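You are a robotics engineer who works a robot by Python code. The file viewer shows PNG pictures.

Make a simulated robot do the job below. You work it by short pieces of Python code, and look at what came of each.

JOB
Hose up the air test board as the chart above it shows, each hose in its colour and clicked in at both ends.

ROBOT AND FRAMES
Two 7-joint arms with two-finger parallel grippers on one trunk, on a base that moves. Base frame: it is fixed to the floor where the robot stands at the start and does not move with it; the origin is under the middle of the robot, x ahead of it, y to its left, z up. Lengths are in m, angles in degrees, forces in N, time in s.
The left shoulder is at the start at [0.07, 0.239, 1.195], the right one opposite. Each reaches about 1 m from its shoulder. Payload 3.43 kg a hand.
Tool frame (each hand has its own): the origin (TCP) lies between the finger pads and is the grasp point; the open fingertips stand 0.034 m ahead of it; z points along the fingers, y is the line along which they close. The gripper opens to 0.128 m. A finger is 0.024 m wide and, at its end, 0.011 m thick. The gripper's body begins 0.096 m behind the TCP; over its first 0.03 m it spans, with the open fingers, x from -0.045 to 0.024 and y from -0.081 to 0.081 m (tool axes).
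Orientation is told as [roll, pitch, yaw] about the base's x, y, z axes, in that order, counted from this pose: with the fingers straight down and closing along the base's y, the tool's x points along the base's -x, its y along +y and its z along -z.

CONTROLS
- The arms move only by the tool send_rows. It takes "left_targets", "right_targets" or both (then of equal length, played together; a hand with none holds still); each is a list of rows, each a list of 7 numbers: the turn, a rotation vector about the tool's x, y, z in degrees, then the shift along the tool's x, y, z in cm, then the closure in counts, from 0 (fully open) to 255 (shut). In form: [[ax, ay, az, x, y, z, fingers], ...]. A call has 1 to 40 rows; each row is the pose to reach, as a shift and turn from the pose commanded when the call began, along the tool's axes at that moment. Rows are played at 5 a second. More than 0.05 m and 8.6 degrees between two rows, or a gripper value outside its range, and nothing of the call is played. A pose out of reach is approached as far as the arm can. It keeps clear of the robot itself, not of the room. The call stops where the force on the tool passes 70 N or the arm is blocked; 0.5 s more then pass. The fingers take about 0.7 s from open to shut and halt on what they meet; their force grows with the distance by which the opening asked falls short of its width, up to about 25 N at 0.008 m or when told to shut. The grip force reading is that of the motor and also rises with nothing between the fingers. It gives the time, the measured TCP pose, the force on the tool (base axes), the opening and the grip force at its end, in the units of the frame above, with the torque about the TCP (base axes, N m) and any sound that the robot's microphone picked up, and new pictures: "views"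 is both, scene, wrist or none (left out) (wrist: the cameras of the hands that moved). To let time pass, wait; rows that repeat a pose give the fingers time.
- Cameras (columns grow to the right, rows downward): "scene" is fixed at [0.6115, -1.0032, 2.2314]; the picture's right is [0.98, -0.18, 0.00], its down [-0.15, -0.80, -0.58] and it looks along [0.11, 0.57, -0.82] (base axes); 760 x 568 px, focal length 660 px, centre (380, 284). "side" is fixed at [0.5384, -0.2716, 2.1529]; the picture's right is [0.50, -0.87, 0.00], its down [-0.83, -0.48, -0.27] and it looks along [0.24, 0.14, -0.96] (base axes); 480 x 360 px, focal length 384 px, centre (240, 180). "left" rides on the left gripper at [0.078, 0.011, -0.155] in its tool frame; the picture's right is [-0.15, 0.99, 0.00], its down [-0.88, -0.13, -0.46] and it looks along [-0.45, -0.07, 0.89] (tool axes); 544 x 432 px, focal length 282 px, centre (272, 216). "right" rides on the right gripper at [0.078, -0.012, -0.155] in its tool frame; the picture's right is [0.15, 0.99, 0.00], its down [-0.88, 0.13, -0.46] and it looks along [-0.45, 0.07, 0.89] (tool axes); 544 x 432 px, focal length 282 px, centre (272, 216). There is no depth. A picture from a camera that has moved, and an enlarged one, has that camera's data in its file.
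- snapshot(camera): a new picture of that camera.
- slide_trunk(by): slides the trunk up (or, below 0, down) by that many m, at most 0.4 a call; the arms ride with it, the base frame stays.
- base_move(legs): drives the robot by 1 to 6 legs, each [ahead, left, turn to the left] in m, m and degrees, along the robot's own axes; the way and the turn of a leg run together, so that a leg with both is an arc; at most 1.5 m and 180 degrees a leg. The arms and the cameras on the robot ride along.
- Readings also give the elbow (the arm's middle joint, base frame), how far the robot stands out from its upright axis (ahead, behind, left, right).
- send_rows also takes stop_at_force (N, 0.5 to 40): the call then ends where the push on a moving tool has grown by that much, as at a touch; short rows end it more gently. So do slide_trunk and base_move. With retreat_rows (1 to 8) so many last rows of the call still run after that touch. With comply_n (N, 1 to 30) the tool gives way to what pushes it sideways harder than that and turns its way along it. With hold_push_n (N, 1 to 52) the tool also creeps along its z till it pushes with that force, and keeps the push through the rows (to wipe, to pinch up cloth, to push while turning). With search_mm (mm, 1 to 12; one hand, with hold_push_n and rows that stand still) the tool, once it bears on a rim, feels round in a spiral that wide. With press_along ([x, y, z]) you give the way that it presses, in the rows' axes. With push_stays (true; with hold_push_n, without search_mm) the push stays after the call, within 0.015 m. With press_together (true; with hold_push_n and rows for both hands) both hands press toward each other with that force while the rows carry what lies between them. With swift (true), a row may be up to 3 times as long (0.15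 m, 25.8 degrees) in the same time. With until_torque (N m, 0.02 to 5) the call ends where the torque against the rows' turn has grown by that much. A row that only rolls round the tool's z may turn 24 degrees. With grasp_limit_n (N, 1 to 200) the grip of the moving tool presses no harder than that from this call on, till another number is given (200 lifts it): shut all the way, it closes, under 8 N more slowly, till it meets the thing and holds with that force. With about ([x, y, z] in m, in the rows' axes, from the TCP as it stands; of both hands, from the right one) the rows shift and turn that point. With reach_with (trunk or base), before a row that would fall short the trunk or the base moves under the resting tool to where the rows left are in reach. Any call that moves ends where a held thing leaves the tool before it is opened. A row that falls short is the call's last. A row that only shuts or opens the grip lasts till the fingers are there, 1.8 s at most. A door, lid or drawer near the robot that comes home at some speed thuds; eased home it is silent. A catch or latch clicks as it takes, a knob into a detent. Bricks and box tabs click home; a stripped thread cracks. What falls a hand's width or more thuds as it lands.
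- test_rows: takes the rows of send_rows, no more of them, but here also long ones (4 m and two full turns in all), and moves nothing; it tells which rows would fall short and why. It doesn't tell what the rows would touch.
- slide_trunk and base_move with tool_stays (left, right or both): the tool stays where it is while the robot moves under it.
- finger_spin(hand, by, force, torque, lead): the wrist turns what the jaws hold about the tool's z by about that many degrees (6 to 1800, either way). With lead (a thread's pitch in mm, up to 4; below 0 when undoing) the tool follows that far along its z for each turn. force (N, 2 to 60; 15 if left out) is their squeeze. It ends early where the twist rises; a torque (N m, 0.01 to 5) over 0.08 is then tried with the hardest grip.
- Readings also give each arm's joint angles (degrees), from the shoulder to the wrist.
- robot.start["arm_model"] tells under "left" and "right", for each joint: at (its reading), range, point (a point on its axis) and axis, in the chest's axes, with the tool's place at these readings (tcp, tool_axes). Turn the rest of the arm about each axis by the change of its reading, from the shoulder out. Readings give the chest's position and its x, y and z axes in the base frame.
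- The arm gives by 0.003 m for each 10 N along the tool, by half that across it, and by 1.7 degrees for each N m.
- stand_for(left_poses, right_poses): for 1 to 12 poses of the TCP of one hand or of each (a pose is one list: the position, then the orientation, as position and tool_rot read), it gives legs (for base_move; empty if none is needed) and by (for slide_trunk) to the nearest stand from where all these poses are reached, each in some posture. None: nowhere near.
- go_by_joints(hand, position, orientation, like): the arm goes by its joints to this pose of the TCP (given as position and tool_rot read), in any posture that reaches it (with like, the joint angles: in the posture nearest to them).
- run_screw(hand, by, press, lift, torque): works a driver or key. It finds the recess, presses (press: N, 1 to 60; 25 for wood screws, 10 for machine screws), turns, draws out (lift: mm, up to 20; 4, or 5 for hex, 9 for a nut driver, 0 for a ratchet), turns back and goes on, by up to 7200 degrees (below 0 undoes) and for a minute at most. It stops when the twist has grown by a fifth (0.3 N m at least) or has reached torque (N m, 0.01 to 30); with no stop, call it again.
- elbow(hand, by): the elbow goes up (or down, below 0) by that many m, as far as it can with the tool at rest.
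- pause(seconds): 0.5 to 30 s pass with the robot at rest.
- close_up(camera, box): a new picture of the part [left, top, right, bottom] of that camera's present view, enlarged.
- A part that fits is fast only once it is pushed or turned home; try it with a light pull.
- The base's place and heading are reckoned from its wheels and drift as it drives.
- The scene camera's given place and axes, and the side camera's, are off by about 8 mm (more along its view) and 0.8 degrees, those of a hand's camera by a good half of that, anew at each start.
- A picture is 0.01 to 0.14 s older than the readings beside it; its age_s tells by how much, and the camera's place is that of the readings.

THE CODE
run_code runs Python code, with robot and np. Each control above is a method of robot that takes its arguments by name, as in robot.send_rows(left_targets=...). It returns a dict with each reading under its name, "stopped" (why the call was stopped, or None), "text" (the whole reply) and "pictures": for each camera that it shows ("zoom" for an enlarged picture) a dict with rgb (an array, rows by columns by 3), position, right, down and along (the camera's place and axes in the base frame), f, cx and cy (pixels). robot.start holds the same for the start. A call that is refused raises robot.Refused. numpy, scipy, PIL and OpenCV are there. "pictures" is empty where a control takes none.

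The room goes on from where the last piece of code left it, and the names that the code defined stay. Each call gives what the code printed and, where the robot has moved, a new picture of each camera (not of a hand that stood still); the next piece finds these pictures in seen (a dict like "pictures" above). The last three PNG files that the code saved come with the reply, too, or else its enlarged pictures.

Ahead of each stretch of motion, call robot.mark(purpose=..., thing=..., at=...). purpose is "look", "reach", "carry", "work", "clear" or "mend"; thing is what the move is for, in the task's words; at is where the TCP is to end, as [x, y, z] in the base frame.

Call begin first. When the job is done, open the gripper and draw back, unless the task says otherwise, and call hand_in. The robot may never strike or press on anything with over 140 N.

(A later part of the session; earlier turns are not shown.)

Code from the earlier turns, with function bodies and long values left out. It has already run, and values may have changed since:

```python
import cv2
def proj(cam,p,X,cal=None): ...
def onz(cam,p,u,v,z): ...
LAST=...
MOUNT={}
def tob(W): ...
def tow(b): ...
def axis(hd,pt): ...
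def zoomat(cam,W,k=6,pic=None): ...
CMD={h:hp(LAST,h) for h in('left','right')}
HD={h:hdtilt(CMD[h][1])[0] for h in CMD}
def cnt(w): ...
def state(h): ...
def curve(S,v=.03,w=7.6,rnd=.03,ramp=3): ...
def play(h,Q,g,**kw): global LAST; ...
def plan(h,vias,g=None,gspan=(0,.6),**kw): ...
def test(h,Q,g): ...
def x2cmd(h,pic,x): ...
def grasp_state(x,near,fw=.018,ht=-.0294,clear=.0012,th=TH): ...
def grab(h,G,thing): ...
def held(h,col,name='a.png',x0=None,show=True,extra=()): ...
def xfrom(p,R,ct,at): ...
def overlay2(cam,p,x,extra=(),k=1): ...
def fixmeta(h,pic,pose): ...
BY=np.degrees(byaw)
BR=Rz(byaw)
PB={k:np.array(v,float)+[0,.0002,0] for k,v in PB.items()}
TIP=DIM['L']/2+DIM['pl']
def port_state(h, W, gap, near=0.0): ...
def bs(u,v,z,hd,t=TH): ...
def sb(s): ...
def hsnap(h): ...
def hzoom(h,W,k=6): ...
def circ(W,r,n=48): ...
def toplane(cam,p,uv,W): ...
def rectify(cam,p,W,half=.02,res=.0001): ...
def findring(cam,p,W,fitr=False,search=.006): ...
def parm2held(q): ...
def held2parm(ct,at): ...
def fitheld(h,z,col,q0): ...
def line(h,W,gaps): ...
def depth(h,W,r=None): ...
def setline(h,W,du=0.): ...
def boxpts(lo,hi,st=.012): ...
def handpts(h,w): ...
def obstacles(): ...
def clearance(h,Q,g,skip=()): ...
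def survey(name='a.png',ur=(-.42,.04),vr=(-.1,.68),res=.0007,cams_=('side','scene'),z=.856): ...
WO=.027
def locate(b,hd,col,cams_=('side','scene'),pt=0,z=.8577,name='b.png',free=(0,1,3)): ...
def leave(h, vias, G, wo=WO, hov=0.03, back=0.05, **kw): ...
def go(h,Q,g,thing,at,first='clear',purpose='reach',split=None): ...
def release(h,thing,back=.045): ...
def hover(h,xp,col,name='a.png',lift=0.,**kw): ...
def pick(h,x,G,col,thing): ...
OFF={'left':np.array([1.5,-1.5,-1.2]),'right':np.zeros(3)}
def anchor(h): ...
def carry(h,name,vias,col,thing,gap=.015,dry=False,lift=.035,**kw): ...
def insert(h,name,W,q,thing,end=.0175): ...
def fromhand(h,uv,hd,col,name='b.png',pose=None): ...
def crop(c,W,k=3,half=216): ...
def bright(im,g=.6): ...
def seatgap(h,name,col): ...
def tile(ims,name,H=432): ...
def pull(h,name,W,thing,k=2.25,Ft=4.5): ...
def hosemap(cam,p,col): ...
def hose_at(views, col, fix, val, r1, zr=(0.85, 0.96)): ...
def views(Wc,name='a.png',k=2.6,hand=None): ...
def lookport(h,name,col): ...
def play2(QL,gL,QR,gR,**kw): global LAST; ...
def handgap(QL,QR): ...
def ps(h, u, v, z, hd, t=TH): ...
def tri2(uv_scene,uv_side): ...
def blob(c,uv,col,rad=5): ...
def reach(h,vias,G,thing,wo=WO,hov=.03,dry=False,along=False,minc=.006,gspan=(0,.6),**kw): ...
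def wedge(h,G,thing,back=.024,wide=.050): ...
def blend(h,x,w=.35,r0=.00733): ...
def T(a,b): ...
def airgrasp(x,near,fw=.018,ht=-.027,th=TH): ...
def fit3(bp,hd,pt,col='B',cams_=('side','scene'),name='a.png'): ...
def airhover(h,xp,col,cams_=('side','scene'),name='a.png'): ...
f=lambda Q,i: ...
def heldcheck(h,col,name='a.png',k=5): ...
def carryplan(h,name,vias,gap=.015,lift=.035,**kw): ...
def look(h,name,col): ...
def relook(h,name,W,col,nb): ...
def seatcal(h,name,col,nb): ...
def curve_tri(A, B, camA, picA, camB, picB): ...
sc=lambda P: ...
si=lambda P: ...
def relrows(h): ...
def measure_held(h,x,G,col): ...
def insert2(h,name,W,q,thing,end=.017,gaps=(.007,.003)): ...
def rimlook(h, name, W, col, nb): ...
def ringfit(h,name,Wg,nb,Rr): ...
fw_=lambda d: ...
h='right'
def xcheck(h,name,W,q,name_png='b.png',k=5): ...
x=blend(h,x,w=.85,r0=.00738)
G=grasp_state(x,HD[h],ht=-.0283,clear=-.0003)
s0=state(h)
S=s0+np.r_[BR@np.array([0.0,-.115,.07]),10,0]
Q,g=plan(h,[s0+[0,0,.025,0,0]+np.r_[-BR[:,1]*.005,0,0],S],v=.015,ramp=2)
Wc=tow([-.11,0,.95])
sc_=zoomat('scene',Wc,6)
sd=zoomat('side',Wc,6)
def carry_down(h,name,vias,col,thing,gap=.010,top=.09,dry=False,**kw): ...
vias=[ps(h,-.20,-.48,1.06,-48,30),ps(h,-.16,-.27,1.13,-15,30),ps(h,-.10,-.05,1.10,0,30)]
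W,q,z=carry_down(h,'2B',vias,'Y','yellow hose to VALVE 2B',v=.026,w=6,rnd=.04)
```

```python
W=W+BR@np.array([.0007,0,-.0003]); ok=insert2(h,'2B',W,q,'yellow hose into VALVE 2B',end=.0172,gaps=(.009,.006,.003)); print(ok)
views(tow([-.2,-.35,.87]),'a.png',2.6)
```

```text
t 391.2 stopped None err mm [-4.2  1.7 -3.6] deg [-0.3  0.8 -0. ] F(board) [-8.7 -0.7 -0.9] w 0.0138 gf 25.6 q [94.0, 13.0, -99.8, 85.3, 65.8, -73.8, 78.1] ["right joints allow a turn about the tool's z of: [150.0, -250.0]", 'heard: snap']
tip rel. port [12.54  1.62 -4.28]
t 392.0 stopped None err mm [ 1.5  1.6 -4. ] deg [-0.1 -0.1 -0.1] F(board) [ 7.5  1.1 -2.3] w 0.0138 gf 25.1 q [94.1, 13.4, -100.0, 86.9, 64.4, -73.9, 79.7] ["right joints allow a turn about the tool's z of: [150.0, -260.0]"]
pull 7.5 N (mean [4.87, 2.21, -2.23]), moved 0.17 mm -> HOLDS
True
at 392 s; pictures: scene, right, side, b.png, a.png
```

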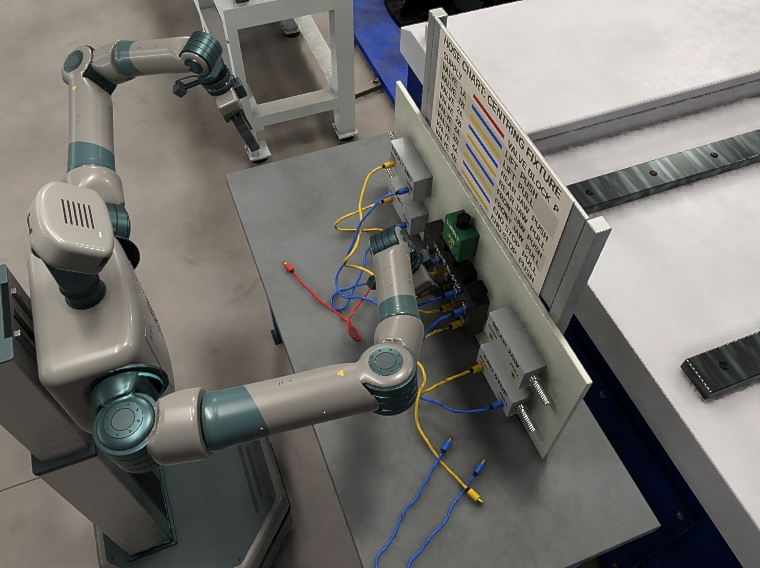

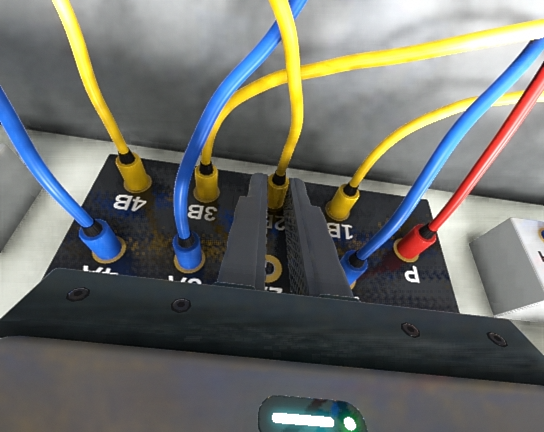

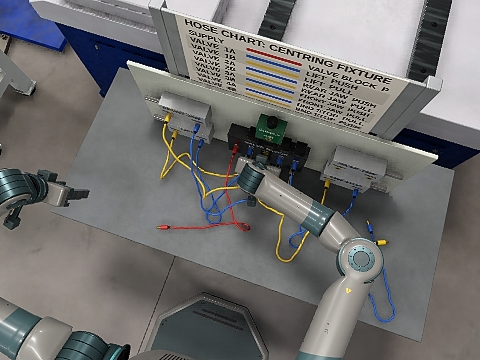

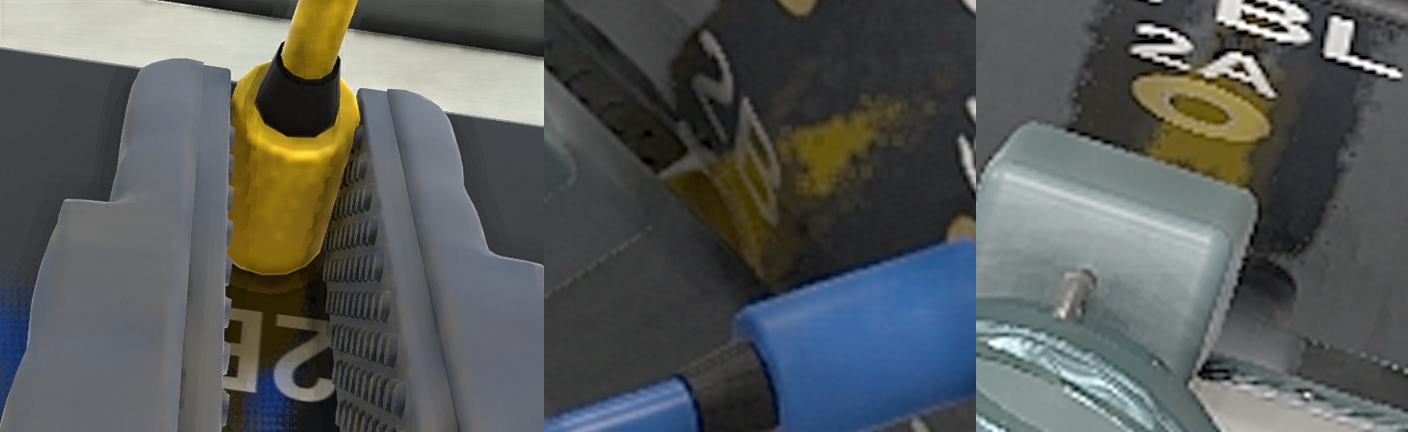

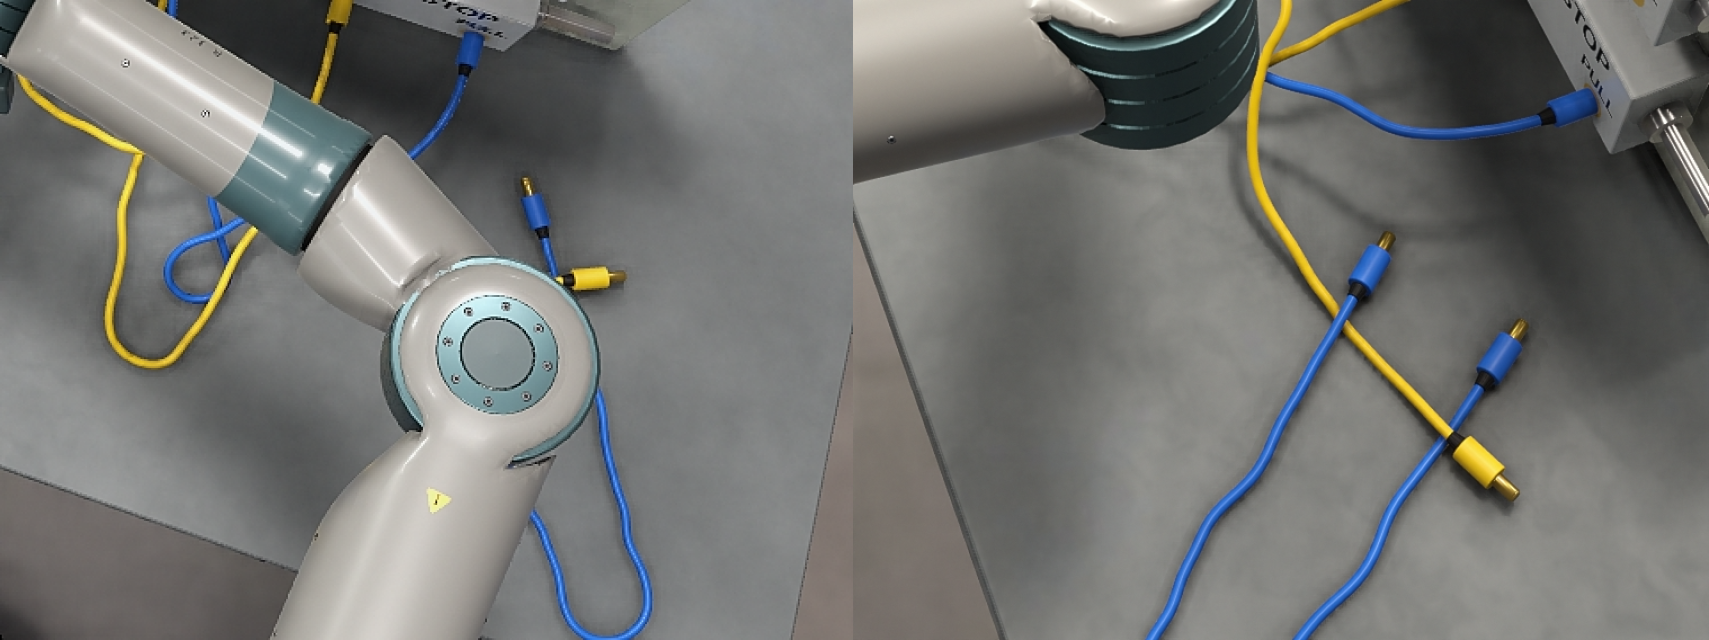

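```python
pic=robot.snapshot(camera='scene')['pictures']['scene']; b=tob(onz('scene',pic,446,446,.858)); xp=locate(b[:2],38,'B',cams_=('scene',))
G=grasp_state(xp,BY+38); print(sb(G))
Q0,u_=relrows(h); CMD[h]=(CMD[h][0]-BR[:,0]*.002,CMD[h][1])
s0=Q0[0]; Q0=np.array([s0,s0+np.r_[BR@np.array([-.003,0,.007]),0,0],s0+np.r_[BR@np.array([-.009,0,.026]),0,0]]); u_=s0+np.r_[BR@np.array([-.035,0,.105]),0,0]
Q=np.vstack([Q0,curve([Q0[-1],u_,bs(-.13,-.17,1.10,15,30),G+[0,0,.11,-4,0],G+[0,0,.03,0,0]],v=.033,rnd=.04)]); g=np.full(len(Q),cnt(WO))
clearance(h,np.vstack([Q[3:],G]),np.r_[g[3:],g[-1]])
t=test(h,np.vstack([Q,G]),np.r_[g,g[-1]]); assert 'every row' in t
robot.mark(purpose='reach',thing='blue hose, first plug (2A - REAR JAW PUSH)',at=G[:3].tolist()); r=play(h,Q,g)
x,G=hover(h,xp,'B')
```

```text
plug [-0.1406 -0.3382  0.8577] 36.9 0.0 {'n': [67], 'med': 0.06722696493479903}
[-0.155  -0.349   0.8871 36.884  30.    ]
near: {'valve': (0.0111, 0), 'plug2B': (0.0191, 0), 'plug1A': (0.0114, 0), 'plug3B': (0.0254, 0), 'plug3A': (0.0116, 0), 'plug1B': (0.0253, 0)}
24 rows: every row is in reach
t 397.1 stopped None err mm [-1.6 -1.6  2.2] deg [-0.1  0.1 -0. ] F(board) [0.5 0.6 0.4] w 0.0269 gf 0.1 q [87.0, 68.4, -97.2, 111.9, 80.6, -51.4, 9.1] ["right joints allow a turn about the tool's z of: [160.0, -180.0]"]
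plug [-0.1395 -0.3382  0.857 ] 37.6 -6.8 r 7.31 {'n': [66], 'med': 0.01727939126823851} move [  4.1   2.  -28.8] [ 0.7 -6.8]
at 397 s; pictures: scene, right, side, b.png, a.png
```

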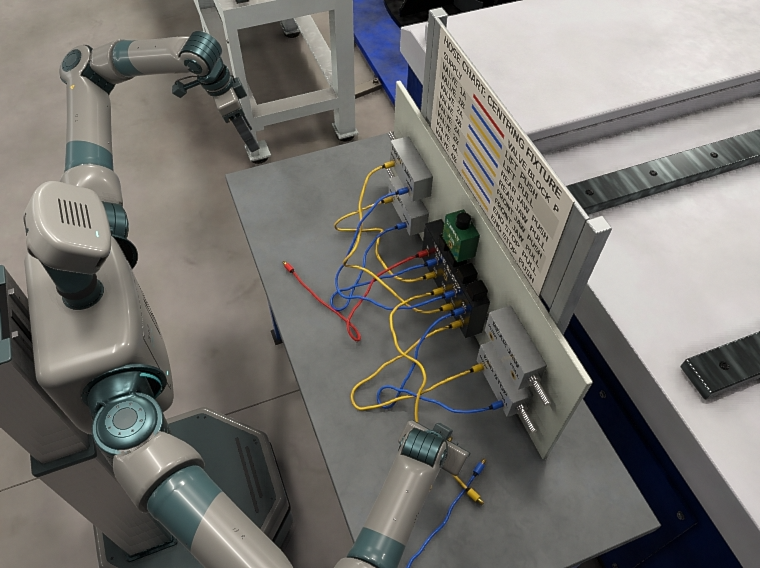

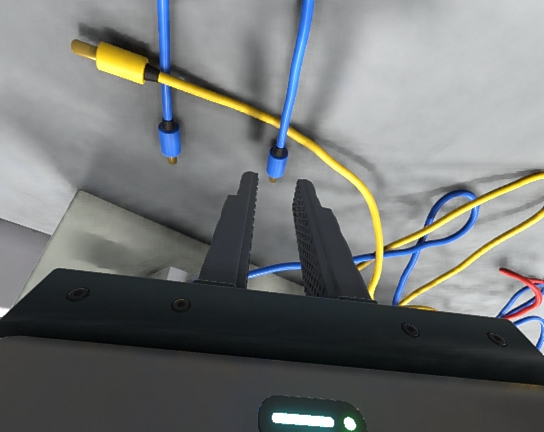

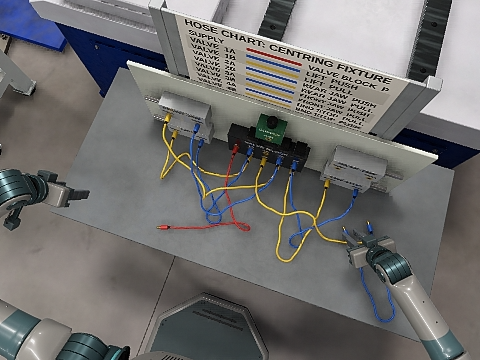

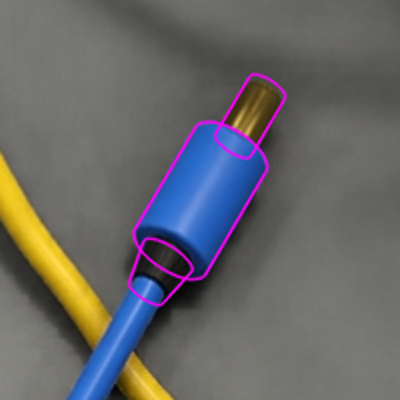

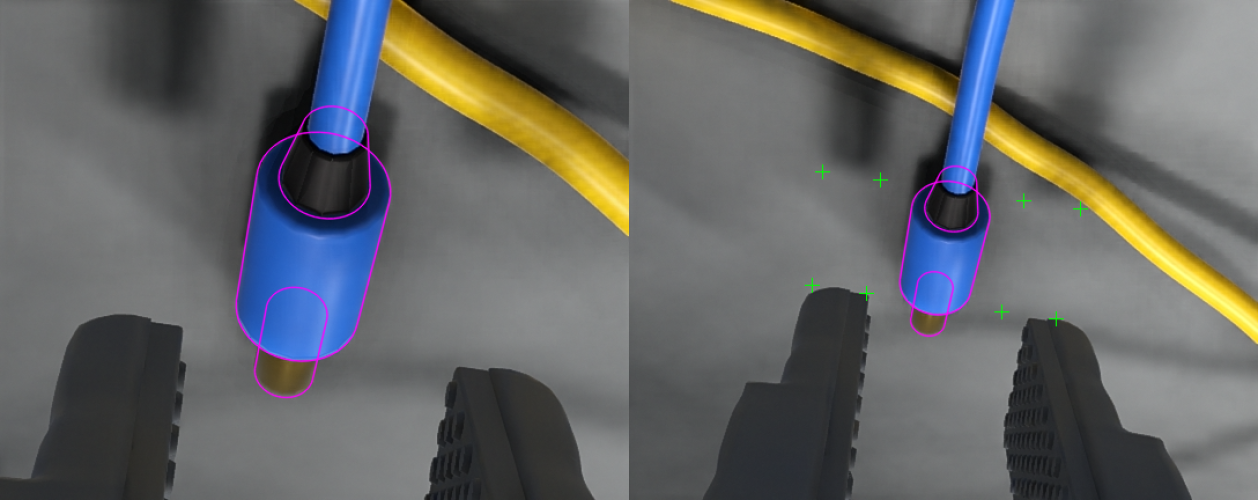

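```python
x=blend(h,x,w=.3,r0=.00738); G=grasp_state(x,HD[h],ht=-.0288,clear=.0008); print(tob(x[:3]),sb(G))
q=pick(h,x,G,'B','blue hose, first plug (2A - REAR JAW PUSH)')
assert .0128<LAST['right_width']<.0142 and abs(q[4])<5 and q[0]>.0165
anchor(h); s0=state(h)
vias=[s0+[0,0,.05,0,0],ps(h,-.145,-.32,1.03,28,28),ps(h,-.13,-.2,1.10,14,30),ps(h,-.09,-.045,1.09,2,30)]
W,q,z=carry_down(h,'2A',vias,'B','blue hose to VALVE 2A',top=.055,v=.025,w=6,rnd=.04)
```

```text
[-0.1392 -0.3379  0.8565] [-0.1506 -0.3467  0.8872 37.5897 23.1831]
t 399.0 stopped None err mm [ 1.2 -0.2  3.5] deg [-0.2  0.2  0.1] F(board) [-0.1 -0.1 -0.2] w 0.0134 gf 25.3 q [86.1, 63.6, -98.4, 107.6, 81.1, -56.4, 8.4] ["right joints allow a turn about the tool's z of: [160.0, -180.0]"]
planned [ 18.    0.  -28.8] [-0. -0.] held [ 17.52   0.1  -29.42] [0.3 1.9] {'n': 49, 'med': 0.32}
near: {'plug1A': (0.0245, 29), 'plug3A': (0.0225, 26), 'valve': (0.0239, 29)}
30 rows: every row is in reach
t 405.6 stopped None err mm [-3.5 -0.8 -1. ] deg [-0.  -0.2  0. ] F(board) [-0.1 -0.3 -0.7] w 0.0134 gf 24.9 q [99.2, 14.4, -98.5, 91.0, 70.6, -77.7, 80.2] ["right joints allow a turn about the tool's z of: [120.0, -250.0]"]
held [ 17.51   0.09 -29.43] [0.2 1.9] {'n': 49, 'med': 0.32}
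ports [('2A', 62)]
board offset mm [4.81 0.08 0.31] prior [ 4.9 -0.1  1. ] rot deg [0. 0. 0.] res 0.0
at 406 s; pictures: scene, right, side, b.png, a.png
```

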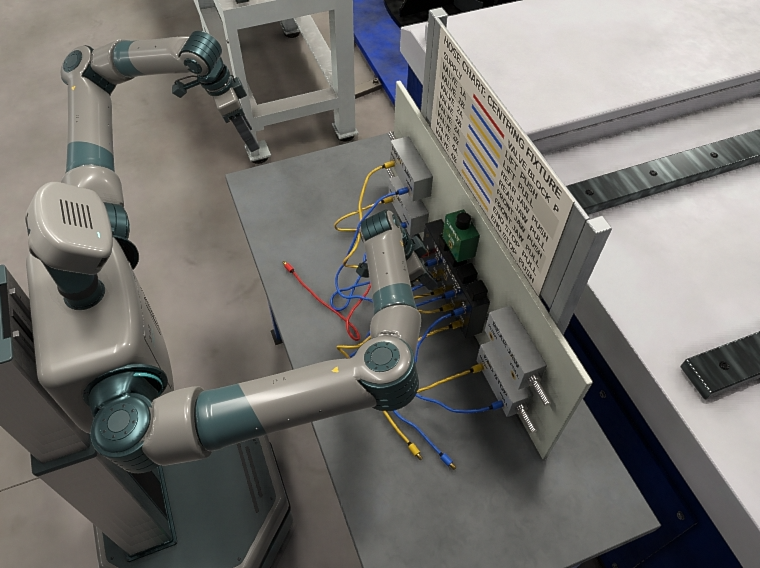

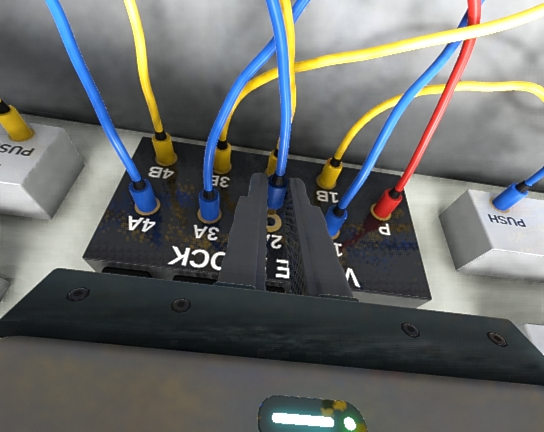

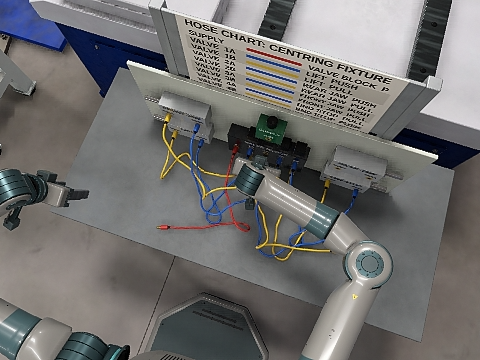

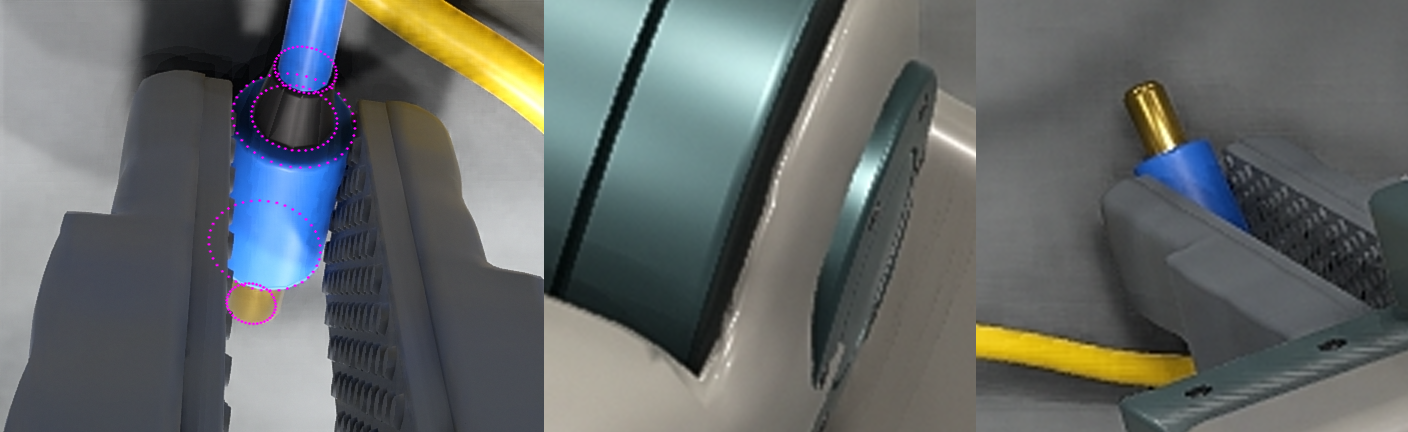

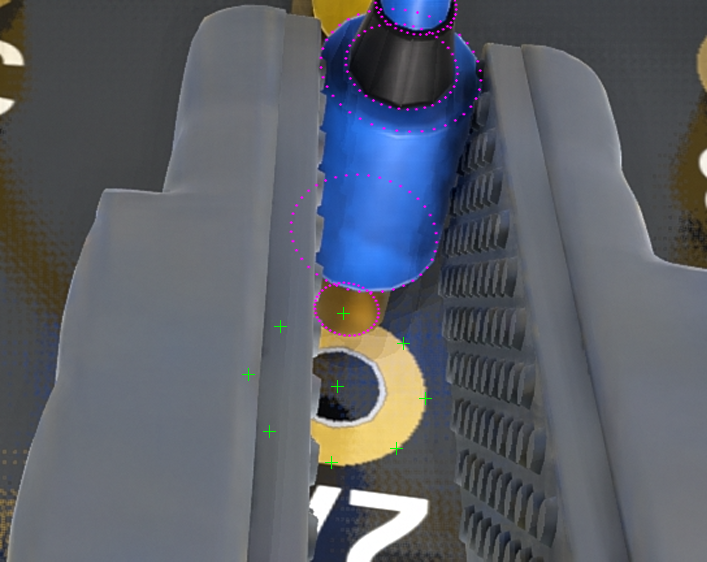

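```python
def xcheck(h,name,W,q,name_png='b.png',k=5):
    q=q.copy(); q[3]=0; p,R=CMD[h]; xx=xfrom(p,R,*parm2held(q)); a=axis(xx[3],xx[4]); e1=R[:,1]; e2=np.cross(a,e1); ims=[]; Wn=tow(PB[name])
    for c in('scene','side'):
        zz=zoomat(c,Wn); d,im=findring(c,zz,Wn,search=.005)
        sh=(d['W'] if d and d['inl']>20 else Wn)-W; print(c,d and d['inl'],(sh@BR*1000).round(1))
        im=bright(cv2.resize(zz['rgb'].astype(np.uint8),None,fx=k,fy=k,interpolation=cv2.INTER_CUBIC)).copy(); P=lambda X:tuple(int(v) for v in proj(c,zz,X+sh)*k)
        for s,rr in((.0125,.00733),(TIP,.0033)):
            for t in np.linspace(0,2*np.pi,40): cv2.circle(im,P(xx[:3]+a*s+rr*(np.cos(t)*e1+np.sin(t)*e2)),1,(255,0,255),-1)
        for X in circ(W,.00963,40): cv2.circle(im,P(X),1,(0,255,0),-1)
        u=np.array(P(W-BR[:,0]*.012)); ims.append(np.pad(im,((350,350),(350,350),(0,0)))[u[1]:u[1]+700,u[0]:u[0]+700])
    tile(ims,name_png,700)
xcheck(h,'2A',W,q)
```

```text
scene 40 [-4.8  0.2 -1. ]
side 34 [-4.8 -0.2  0.3]
at 406 s; pictures: b.png
```

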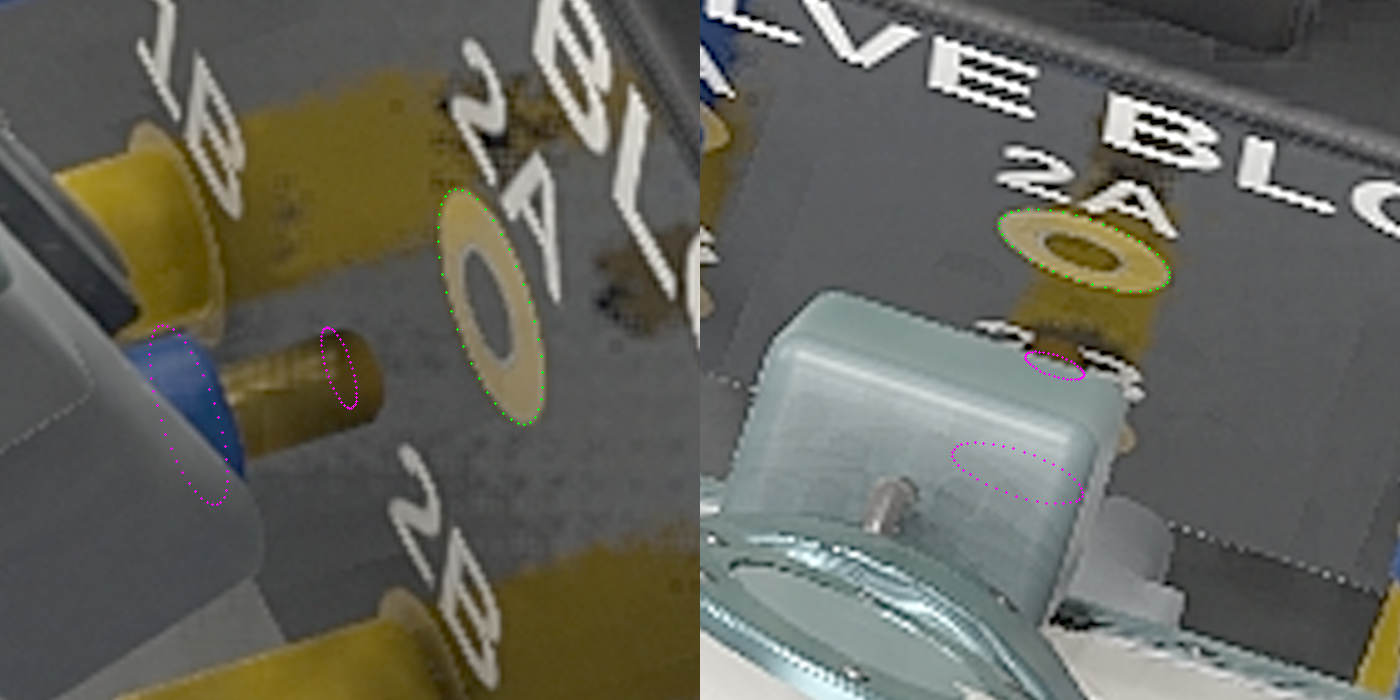

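```python
def alongray(h,W,du):
    o=CMD[h][0]+CMD[h][1]@MOUNT[h][0]; v=W-o; return W+v*du/(v@BR[:,0])
W2=alongray(h,W,-.0026); print((W2-W)@BR*1000); xcheck(h,'2A',W2,q)
```

```text
[-2.6    -0.1658  1.7098]
scene 39 [-2.2  0.4 -2.8]
side 33 [-2.2  0.  -1.6]
at 406 s; pictures: b.png
```

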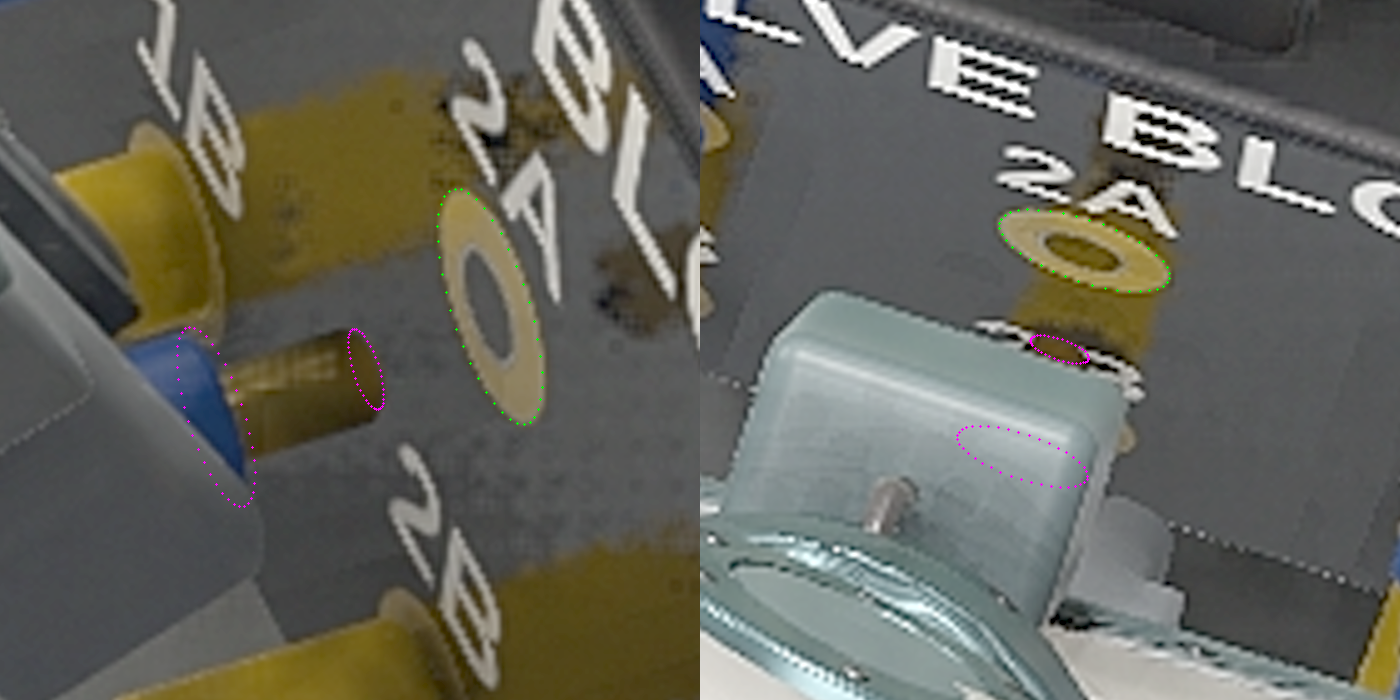

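```python
W=alongray(h,W,-.0024); ok=insert2(h,'2A',W,q,'blue hose into VALVE 2A',end=.0175,gaps=(.008,.0055,.003)); print(ok)
views(tow([-.2,-.25,.89]),'a.png',2.6)
```

```text
t 408.8 stopped None err mm [-4.9 -0.7 -1.3] deg [-0.5  0.6 -0.1] F(board) [-12.9  -3.    1.2] w 0.0133 gf 24.9 q [98.4, 12.7, -97.7, 84.0, 72.0, -76.9, 74.8] ["right joints allow a turn about the tool's z of: [150.0, -250.0]", 'heard: snap']
tip rel. port [12.26 -0.95 -1.73]
t 409.7 stopped None err mm [ 2.4 -0.6 -0.9] deg [-0.2 -0.5 -0.3] F(board) [ 6.8 -0.8 -1. ] w 0.0133 gf 25.4 q [98.5, 13.3, -97.9, 86.1, 70.4, -76.9, 76.7] ["right joints allow a turn about the tool's z of: [100.0, -250.0]"]
pull 6.8 N (mean [4.7, 0.0, -0.08]), moved 0.43 mm -> HOLDS
True
at 410 s; pictures: scene, right, side, b.png, a.png
```

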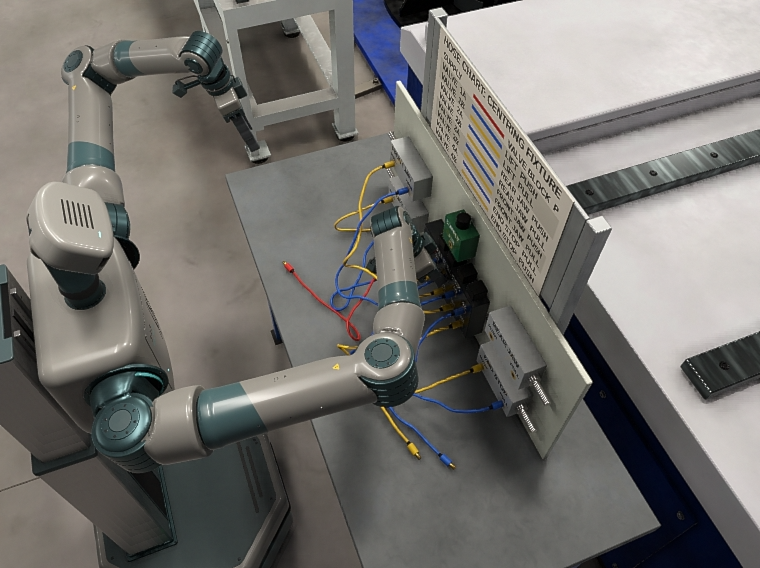

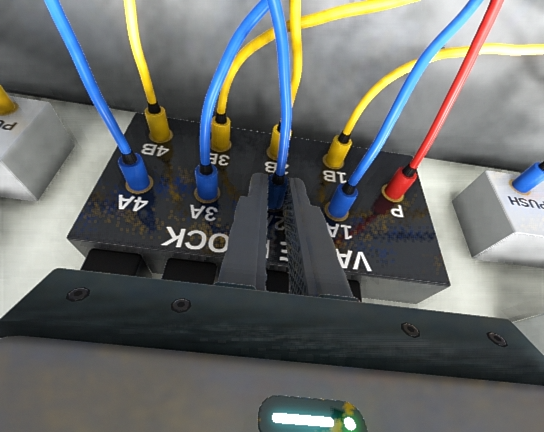

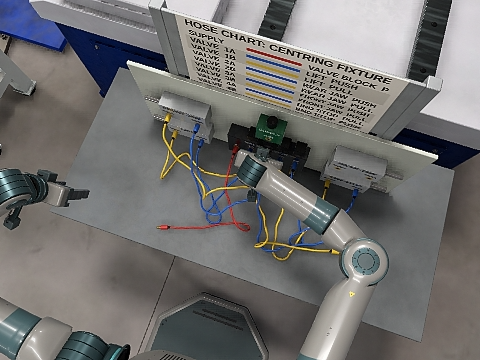

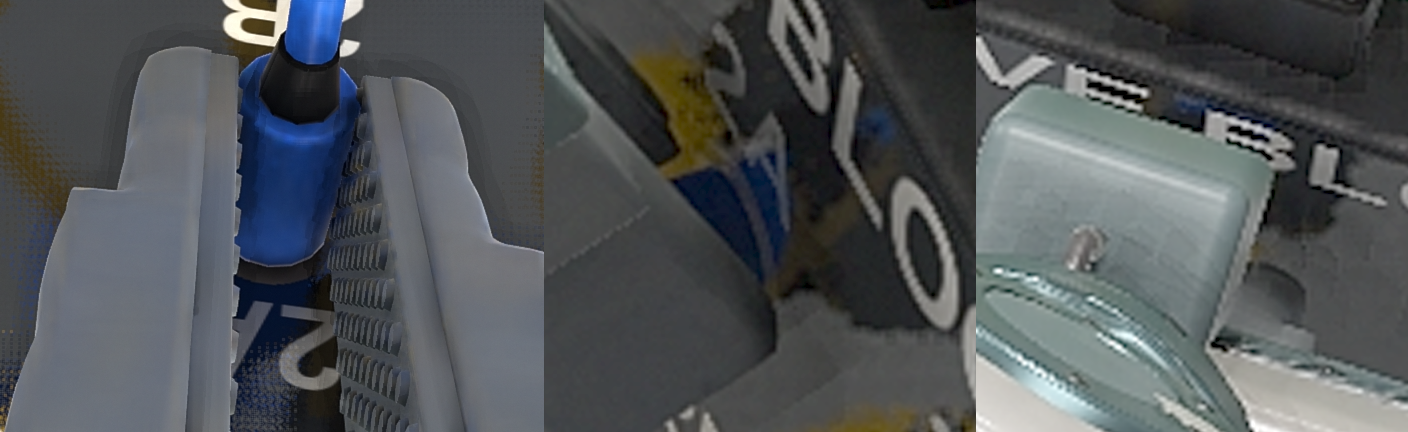

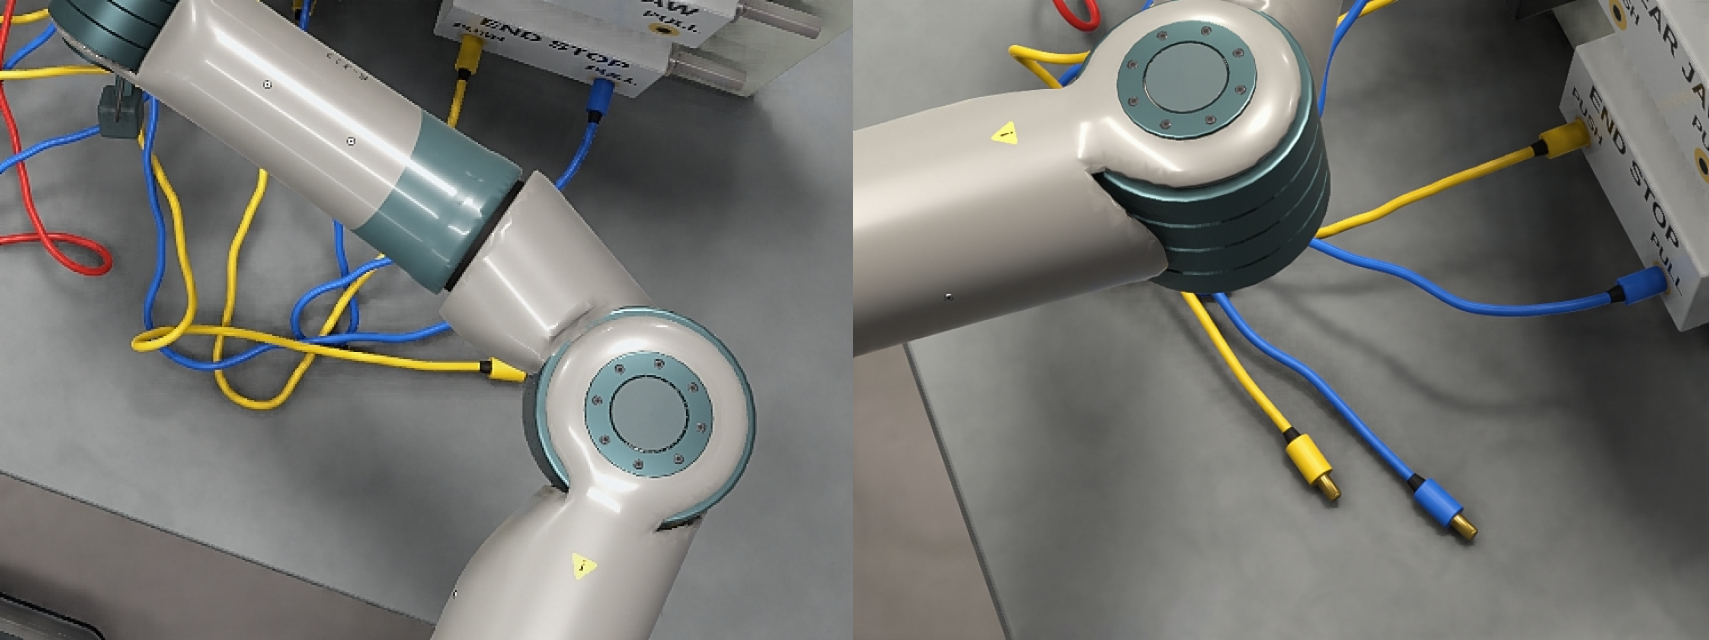

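```python
pic=robot.snapshot(camera='scene')['pictures']['scene']; b=tob(onz('scene',pic,414,451,.858)); xp=locate(b[:2],-72,'Y',cams_=('scene',),pt=-8,z=.8595)
G=grasp_state(xp,BY-72); print(sb(G))
Q0,u_=relrows(h); CMD[h]=(CMD[h][0]-BR[:,0]*.002,CMD[h][1])
Q=np.vstack([Q0,curve([Q0[-1],u_+[0,0,.02,0,0],bs(-.16,-.16,1.12,-35,27),G+[0,0,.11,5,0],G+[0,0,.03,0,0]],v=.033,rnd=.04)]); g=np.full(len(Q),cnt(WO))
clearance(h,np.vstack([Q[3:],G]),np.r_[g[3:],g[-1]])
t=test(h,np.vstack([Q,G]),np.r_[g,g[-1]]); assert 'every row' in t
robot.mark(purpose='reach',thing='yellow hose, second plug (2B - REAR JAW PULL)',at=G[:3].tolist()); r=play(h,Q,g)
x,G=hover(h,xp,'Y')
```

```text
plug [-0.2103 -0.3197  0.8595] -75.6 -8.0 {'n': [61], 'med': 0.07895724473093148}
[ -0.2137  -0.3064   0.8911 -75.5737  22.    ]
near: {'valve': (0.0157, 0), 'plug1A': (0.0248, 0), 'plug3A': (0.0238, 0), 'plug2A': (0.0175, 0)}
23 rows: every row is in reach
t 414.6 stopped None err mm [-2.1 -0.6 -0.1] deg [-0.   0.3  0.5] F(board) [0.4 0.6 0.2] w 0.0273 gf 0.0 q [94.8, 44.6, -105.6, 116.0, 75.9, -96.0, 147.0] ["right joints allow a turn about the tool's z of: [20.0, -320.0]"]
plug [-0.2077 -0.3192  0.8588] -77.2 -4.6 r 7.35 {'n': [67], 'med': 0.018342272874731936} move [  2.6   2.4 -31.5] [-1.6  3.4]
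at 415 s; pictures: scene, right, side, b.png, a.png
```

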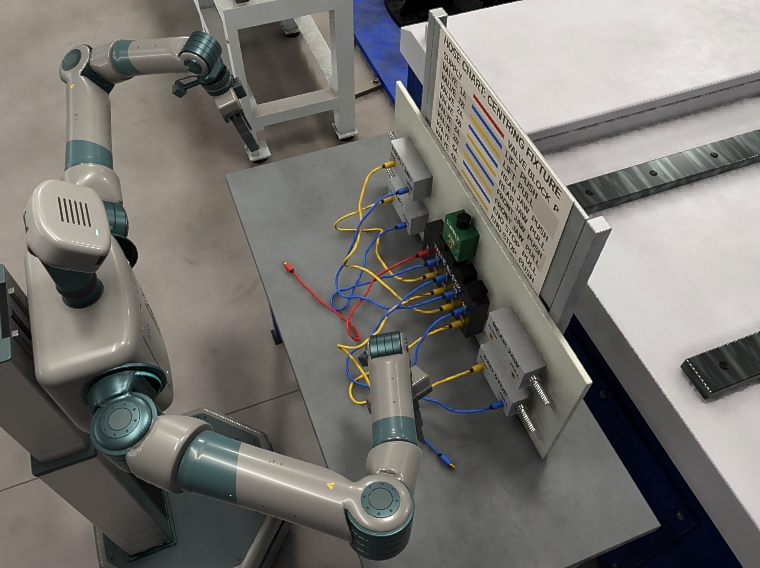

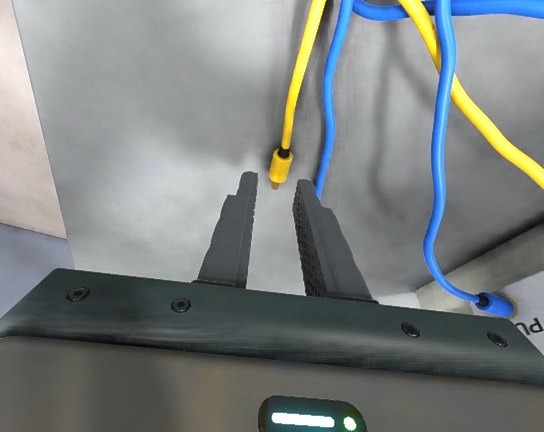

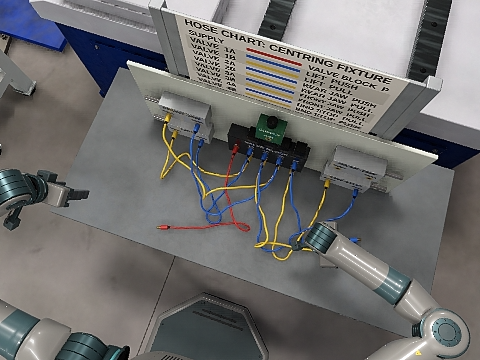

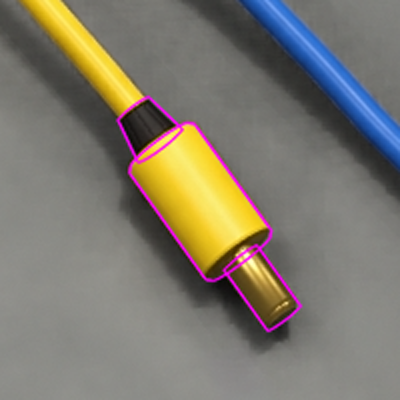

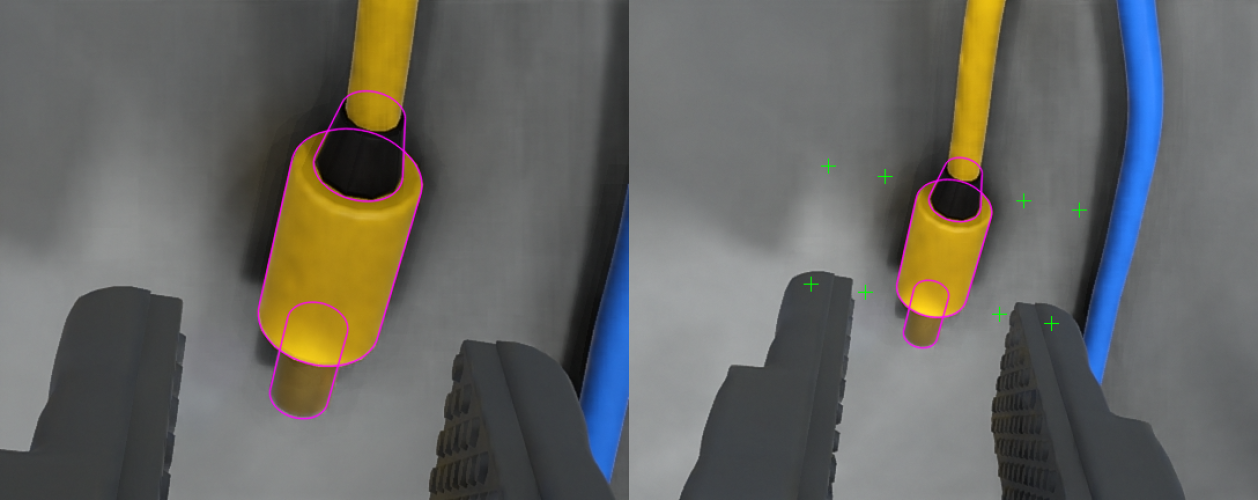

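```python
G=grasp_state(x,HD[h],ht=-.0288,clear=.0008)
q=pick(h,x,G,'Y','yellow hose, second plug (2B - REAR JAW PULL)')
assert .0128<LAST['right_width']<.0142 and abs(q[4])<5 and q[0]>.0165
vias=[ps(h,-.20,-.32,.96,-62,26),ps(h,-.15,-.32,1.055,-22,29)]
W,q,z=carry(h,'RPULL',vias,'Y','yellow hose to REAR JAW PULL',gap=.010,v=.02,w=6,rnd=.035)
xcheck(h,'RPULL',W,q)
```

```text
t 416.5 stopped None err mm [-2.6 -0.8 -0.7] deg [-0.   0.5  0.2] F(board) [-1.   0.4  0.6] w 0.0129 gf 25.2 q [91.6, 42.0, -107.5, 114.3, 72.0, -96.7, 150.9] ["right joints allow a turn about the tool's z of: [20.0, -320.0]"]
numpy/_core/fromnumeric.py:3860: RuntimeWarning: Mean of empty slice.
  return _methods._mean(a, axis=axis, dtype=dtype,
numpy/_core/_methods.py:144: RuntimeWarning: invalid value encountered in scalar divide
  ret = ret.dtype.type(ret / rcount)
planned [ 18.   -0.  -28.8] [ 0. -0.] held [ 18.   -0.  -28.8] [ 0. -0.] {'n': 0, 'med': nan}
near: {'cyl-11.0': (0.0246, 19)}
20 rows: every row is in reach
t 420.9 stopped None err mm [ 1.2 -0.2  0.2] deg [ 0.1 -0.2 -0.2] F(board) [0.7 1.7 0.3] w 0.0069 gf 25.2 q [106.5, 51.1, -98.8, 101.7, 77.0, -72.9, 53.5] ["right joints allow a turn about the tool's z of: [120.0, -220.0]"]
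held [ 19.24   0.68 -27.11] [0.3 4.1] {'n': 4, 'med': 1.28}
ports [('RPUSH', 111)]
board offset mm [ 0.23 -0.45  0.2 ] prior [ 0.2 -0.7 -0.2] rot deg [ 0.  0. -0.] res 0.0
Traceback (most recent call last):
  File "code160", line 6, in <module>
    W,q,z=carry(h,'RPULL',vias,'Y','yellow hose to REAR JAW PULL',gap=.010,v=.02,w=6,rnd=.035)
          ~~~~~^^^^^^^^^^^^^^^^^^^^^^^^^^^^^^^^^^^^^^^^^^^^^^^^^^^^^^^^^^^^^^^^^^^^^^^^^^^^^^^
  File "code40", line 14, in carry
    return lookport(h,name,col)
  File "code56", line 22, in lookport
    assert name in [n for n,m in obs]
           ^^^^^^^^^^^^^^^^^^^^^^^^^^
AssertionError
at 422 s; pictures: scene, right, side, b.png, a.png
```

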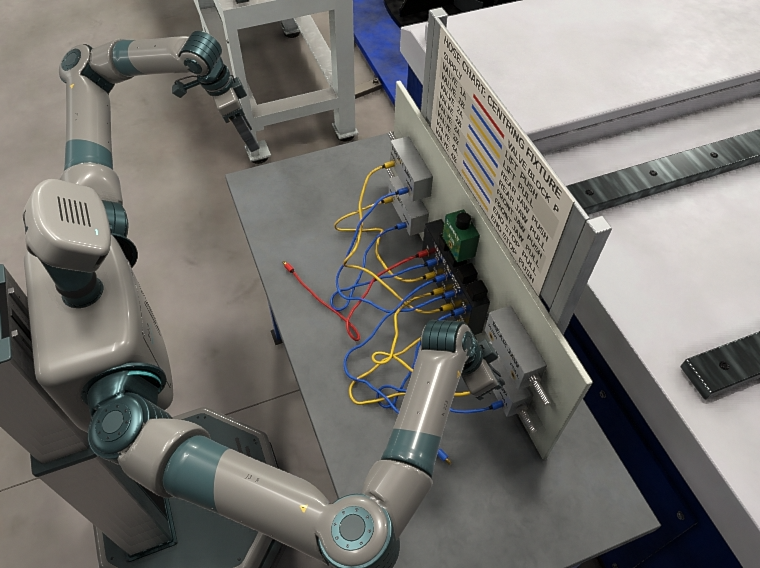

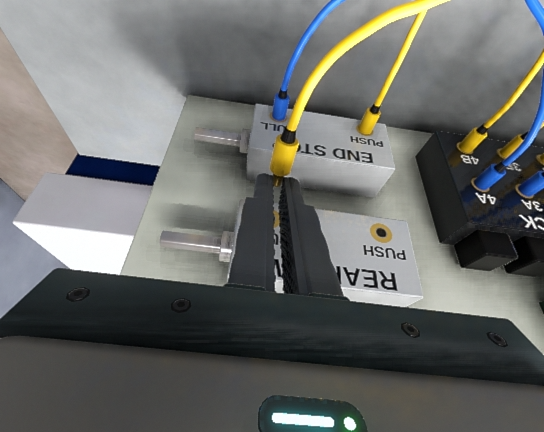

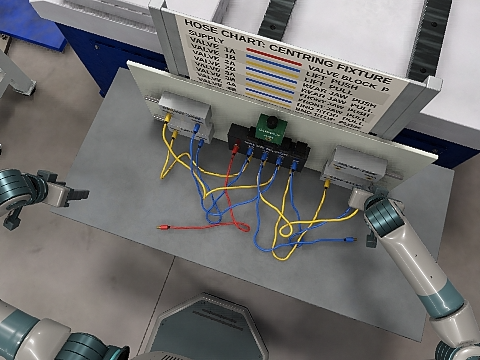

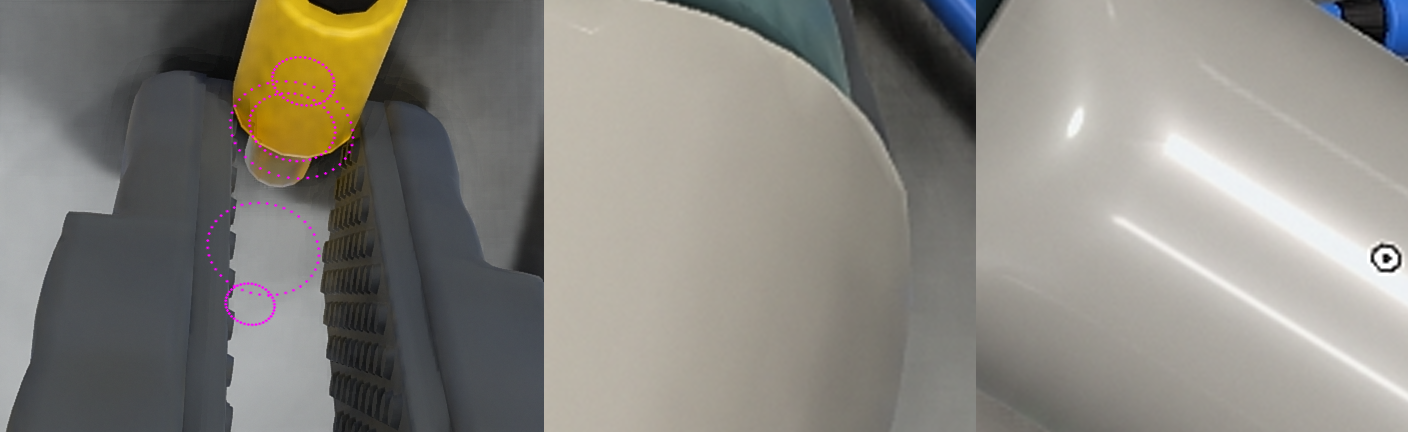

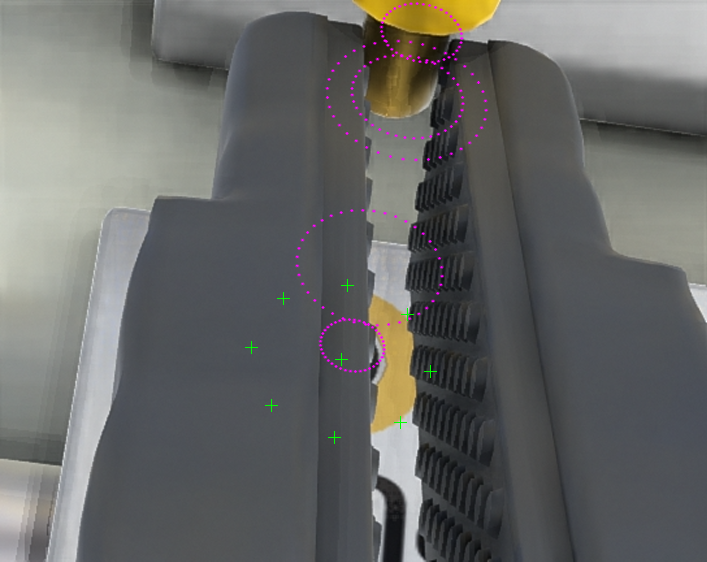

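```python
Wc=tow([-.2,-.2,.95]); SN={'side':zoomat('side',Wc,2.8),'scene':zoomat('scene',Wc,3.6)}
tile([SN['side']['rgb'].astype(np.uint8),SN['scene']['rgb'].astype(np.uint8)],'a.png',700); print(sb(state(h)))
heldcheck(h,'Y','b.png',k=3)
```

```text
[-0.057  -0.3187  1.0892  0.     30.    ]
at 424 s; pictures: a.png, b.png
```

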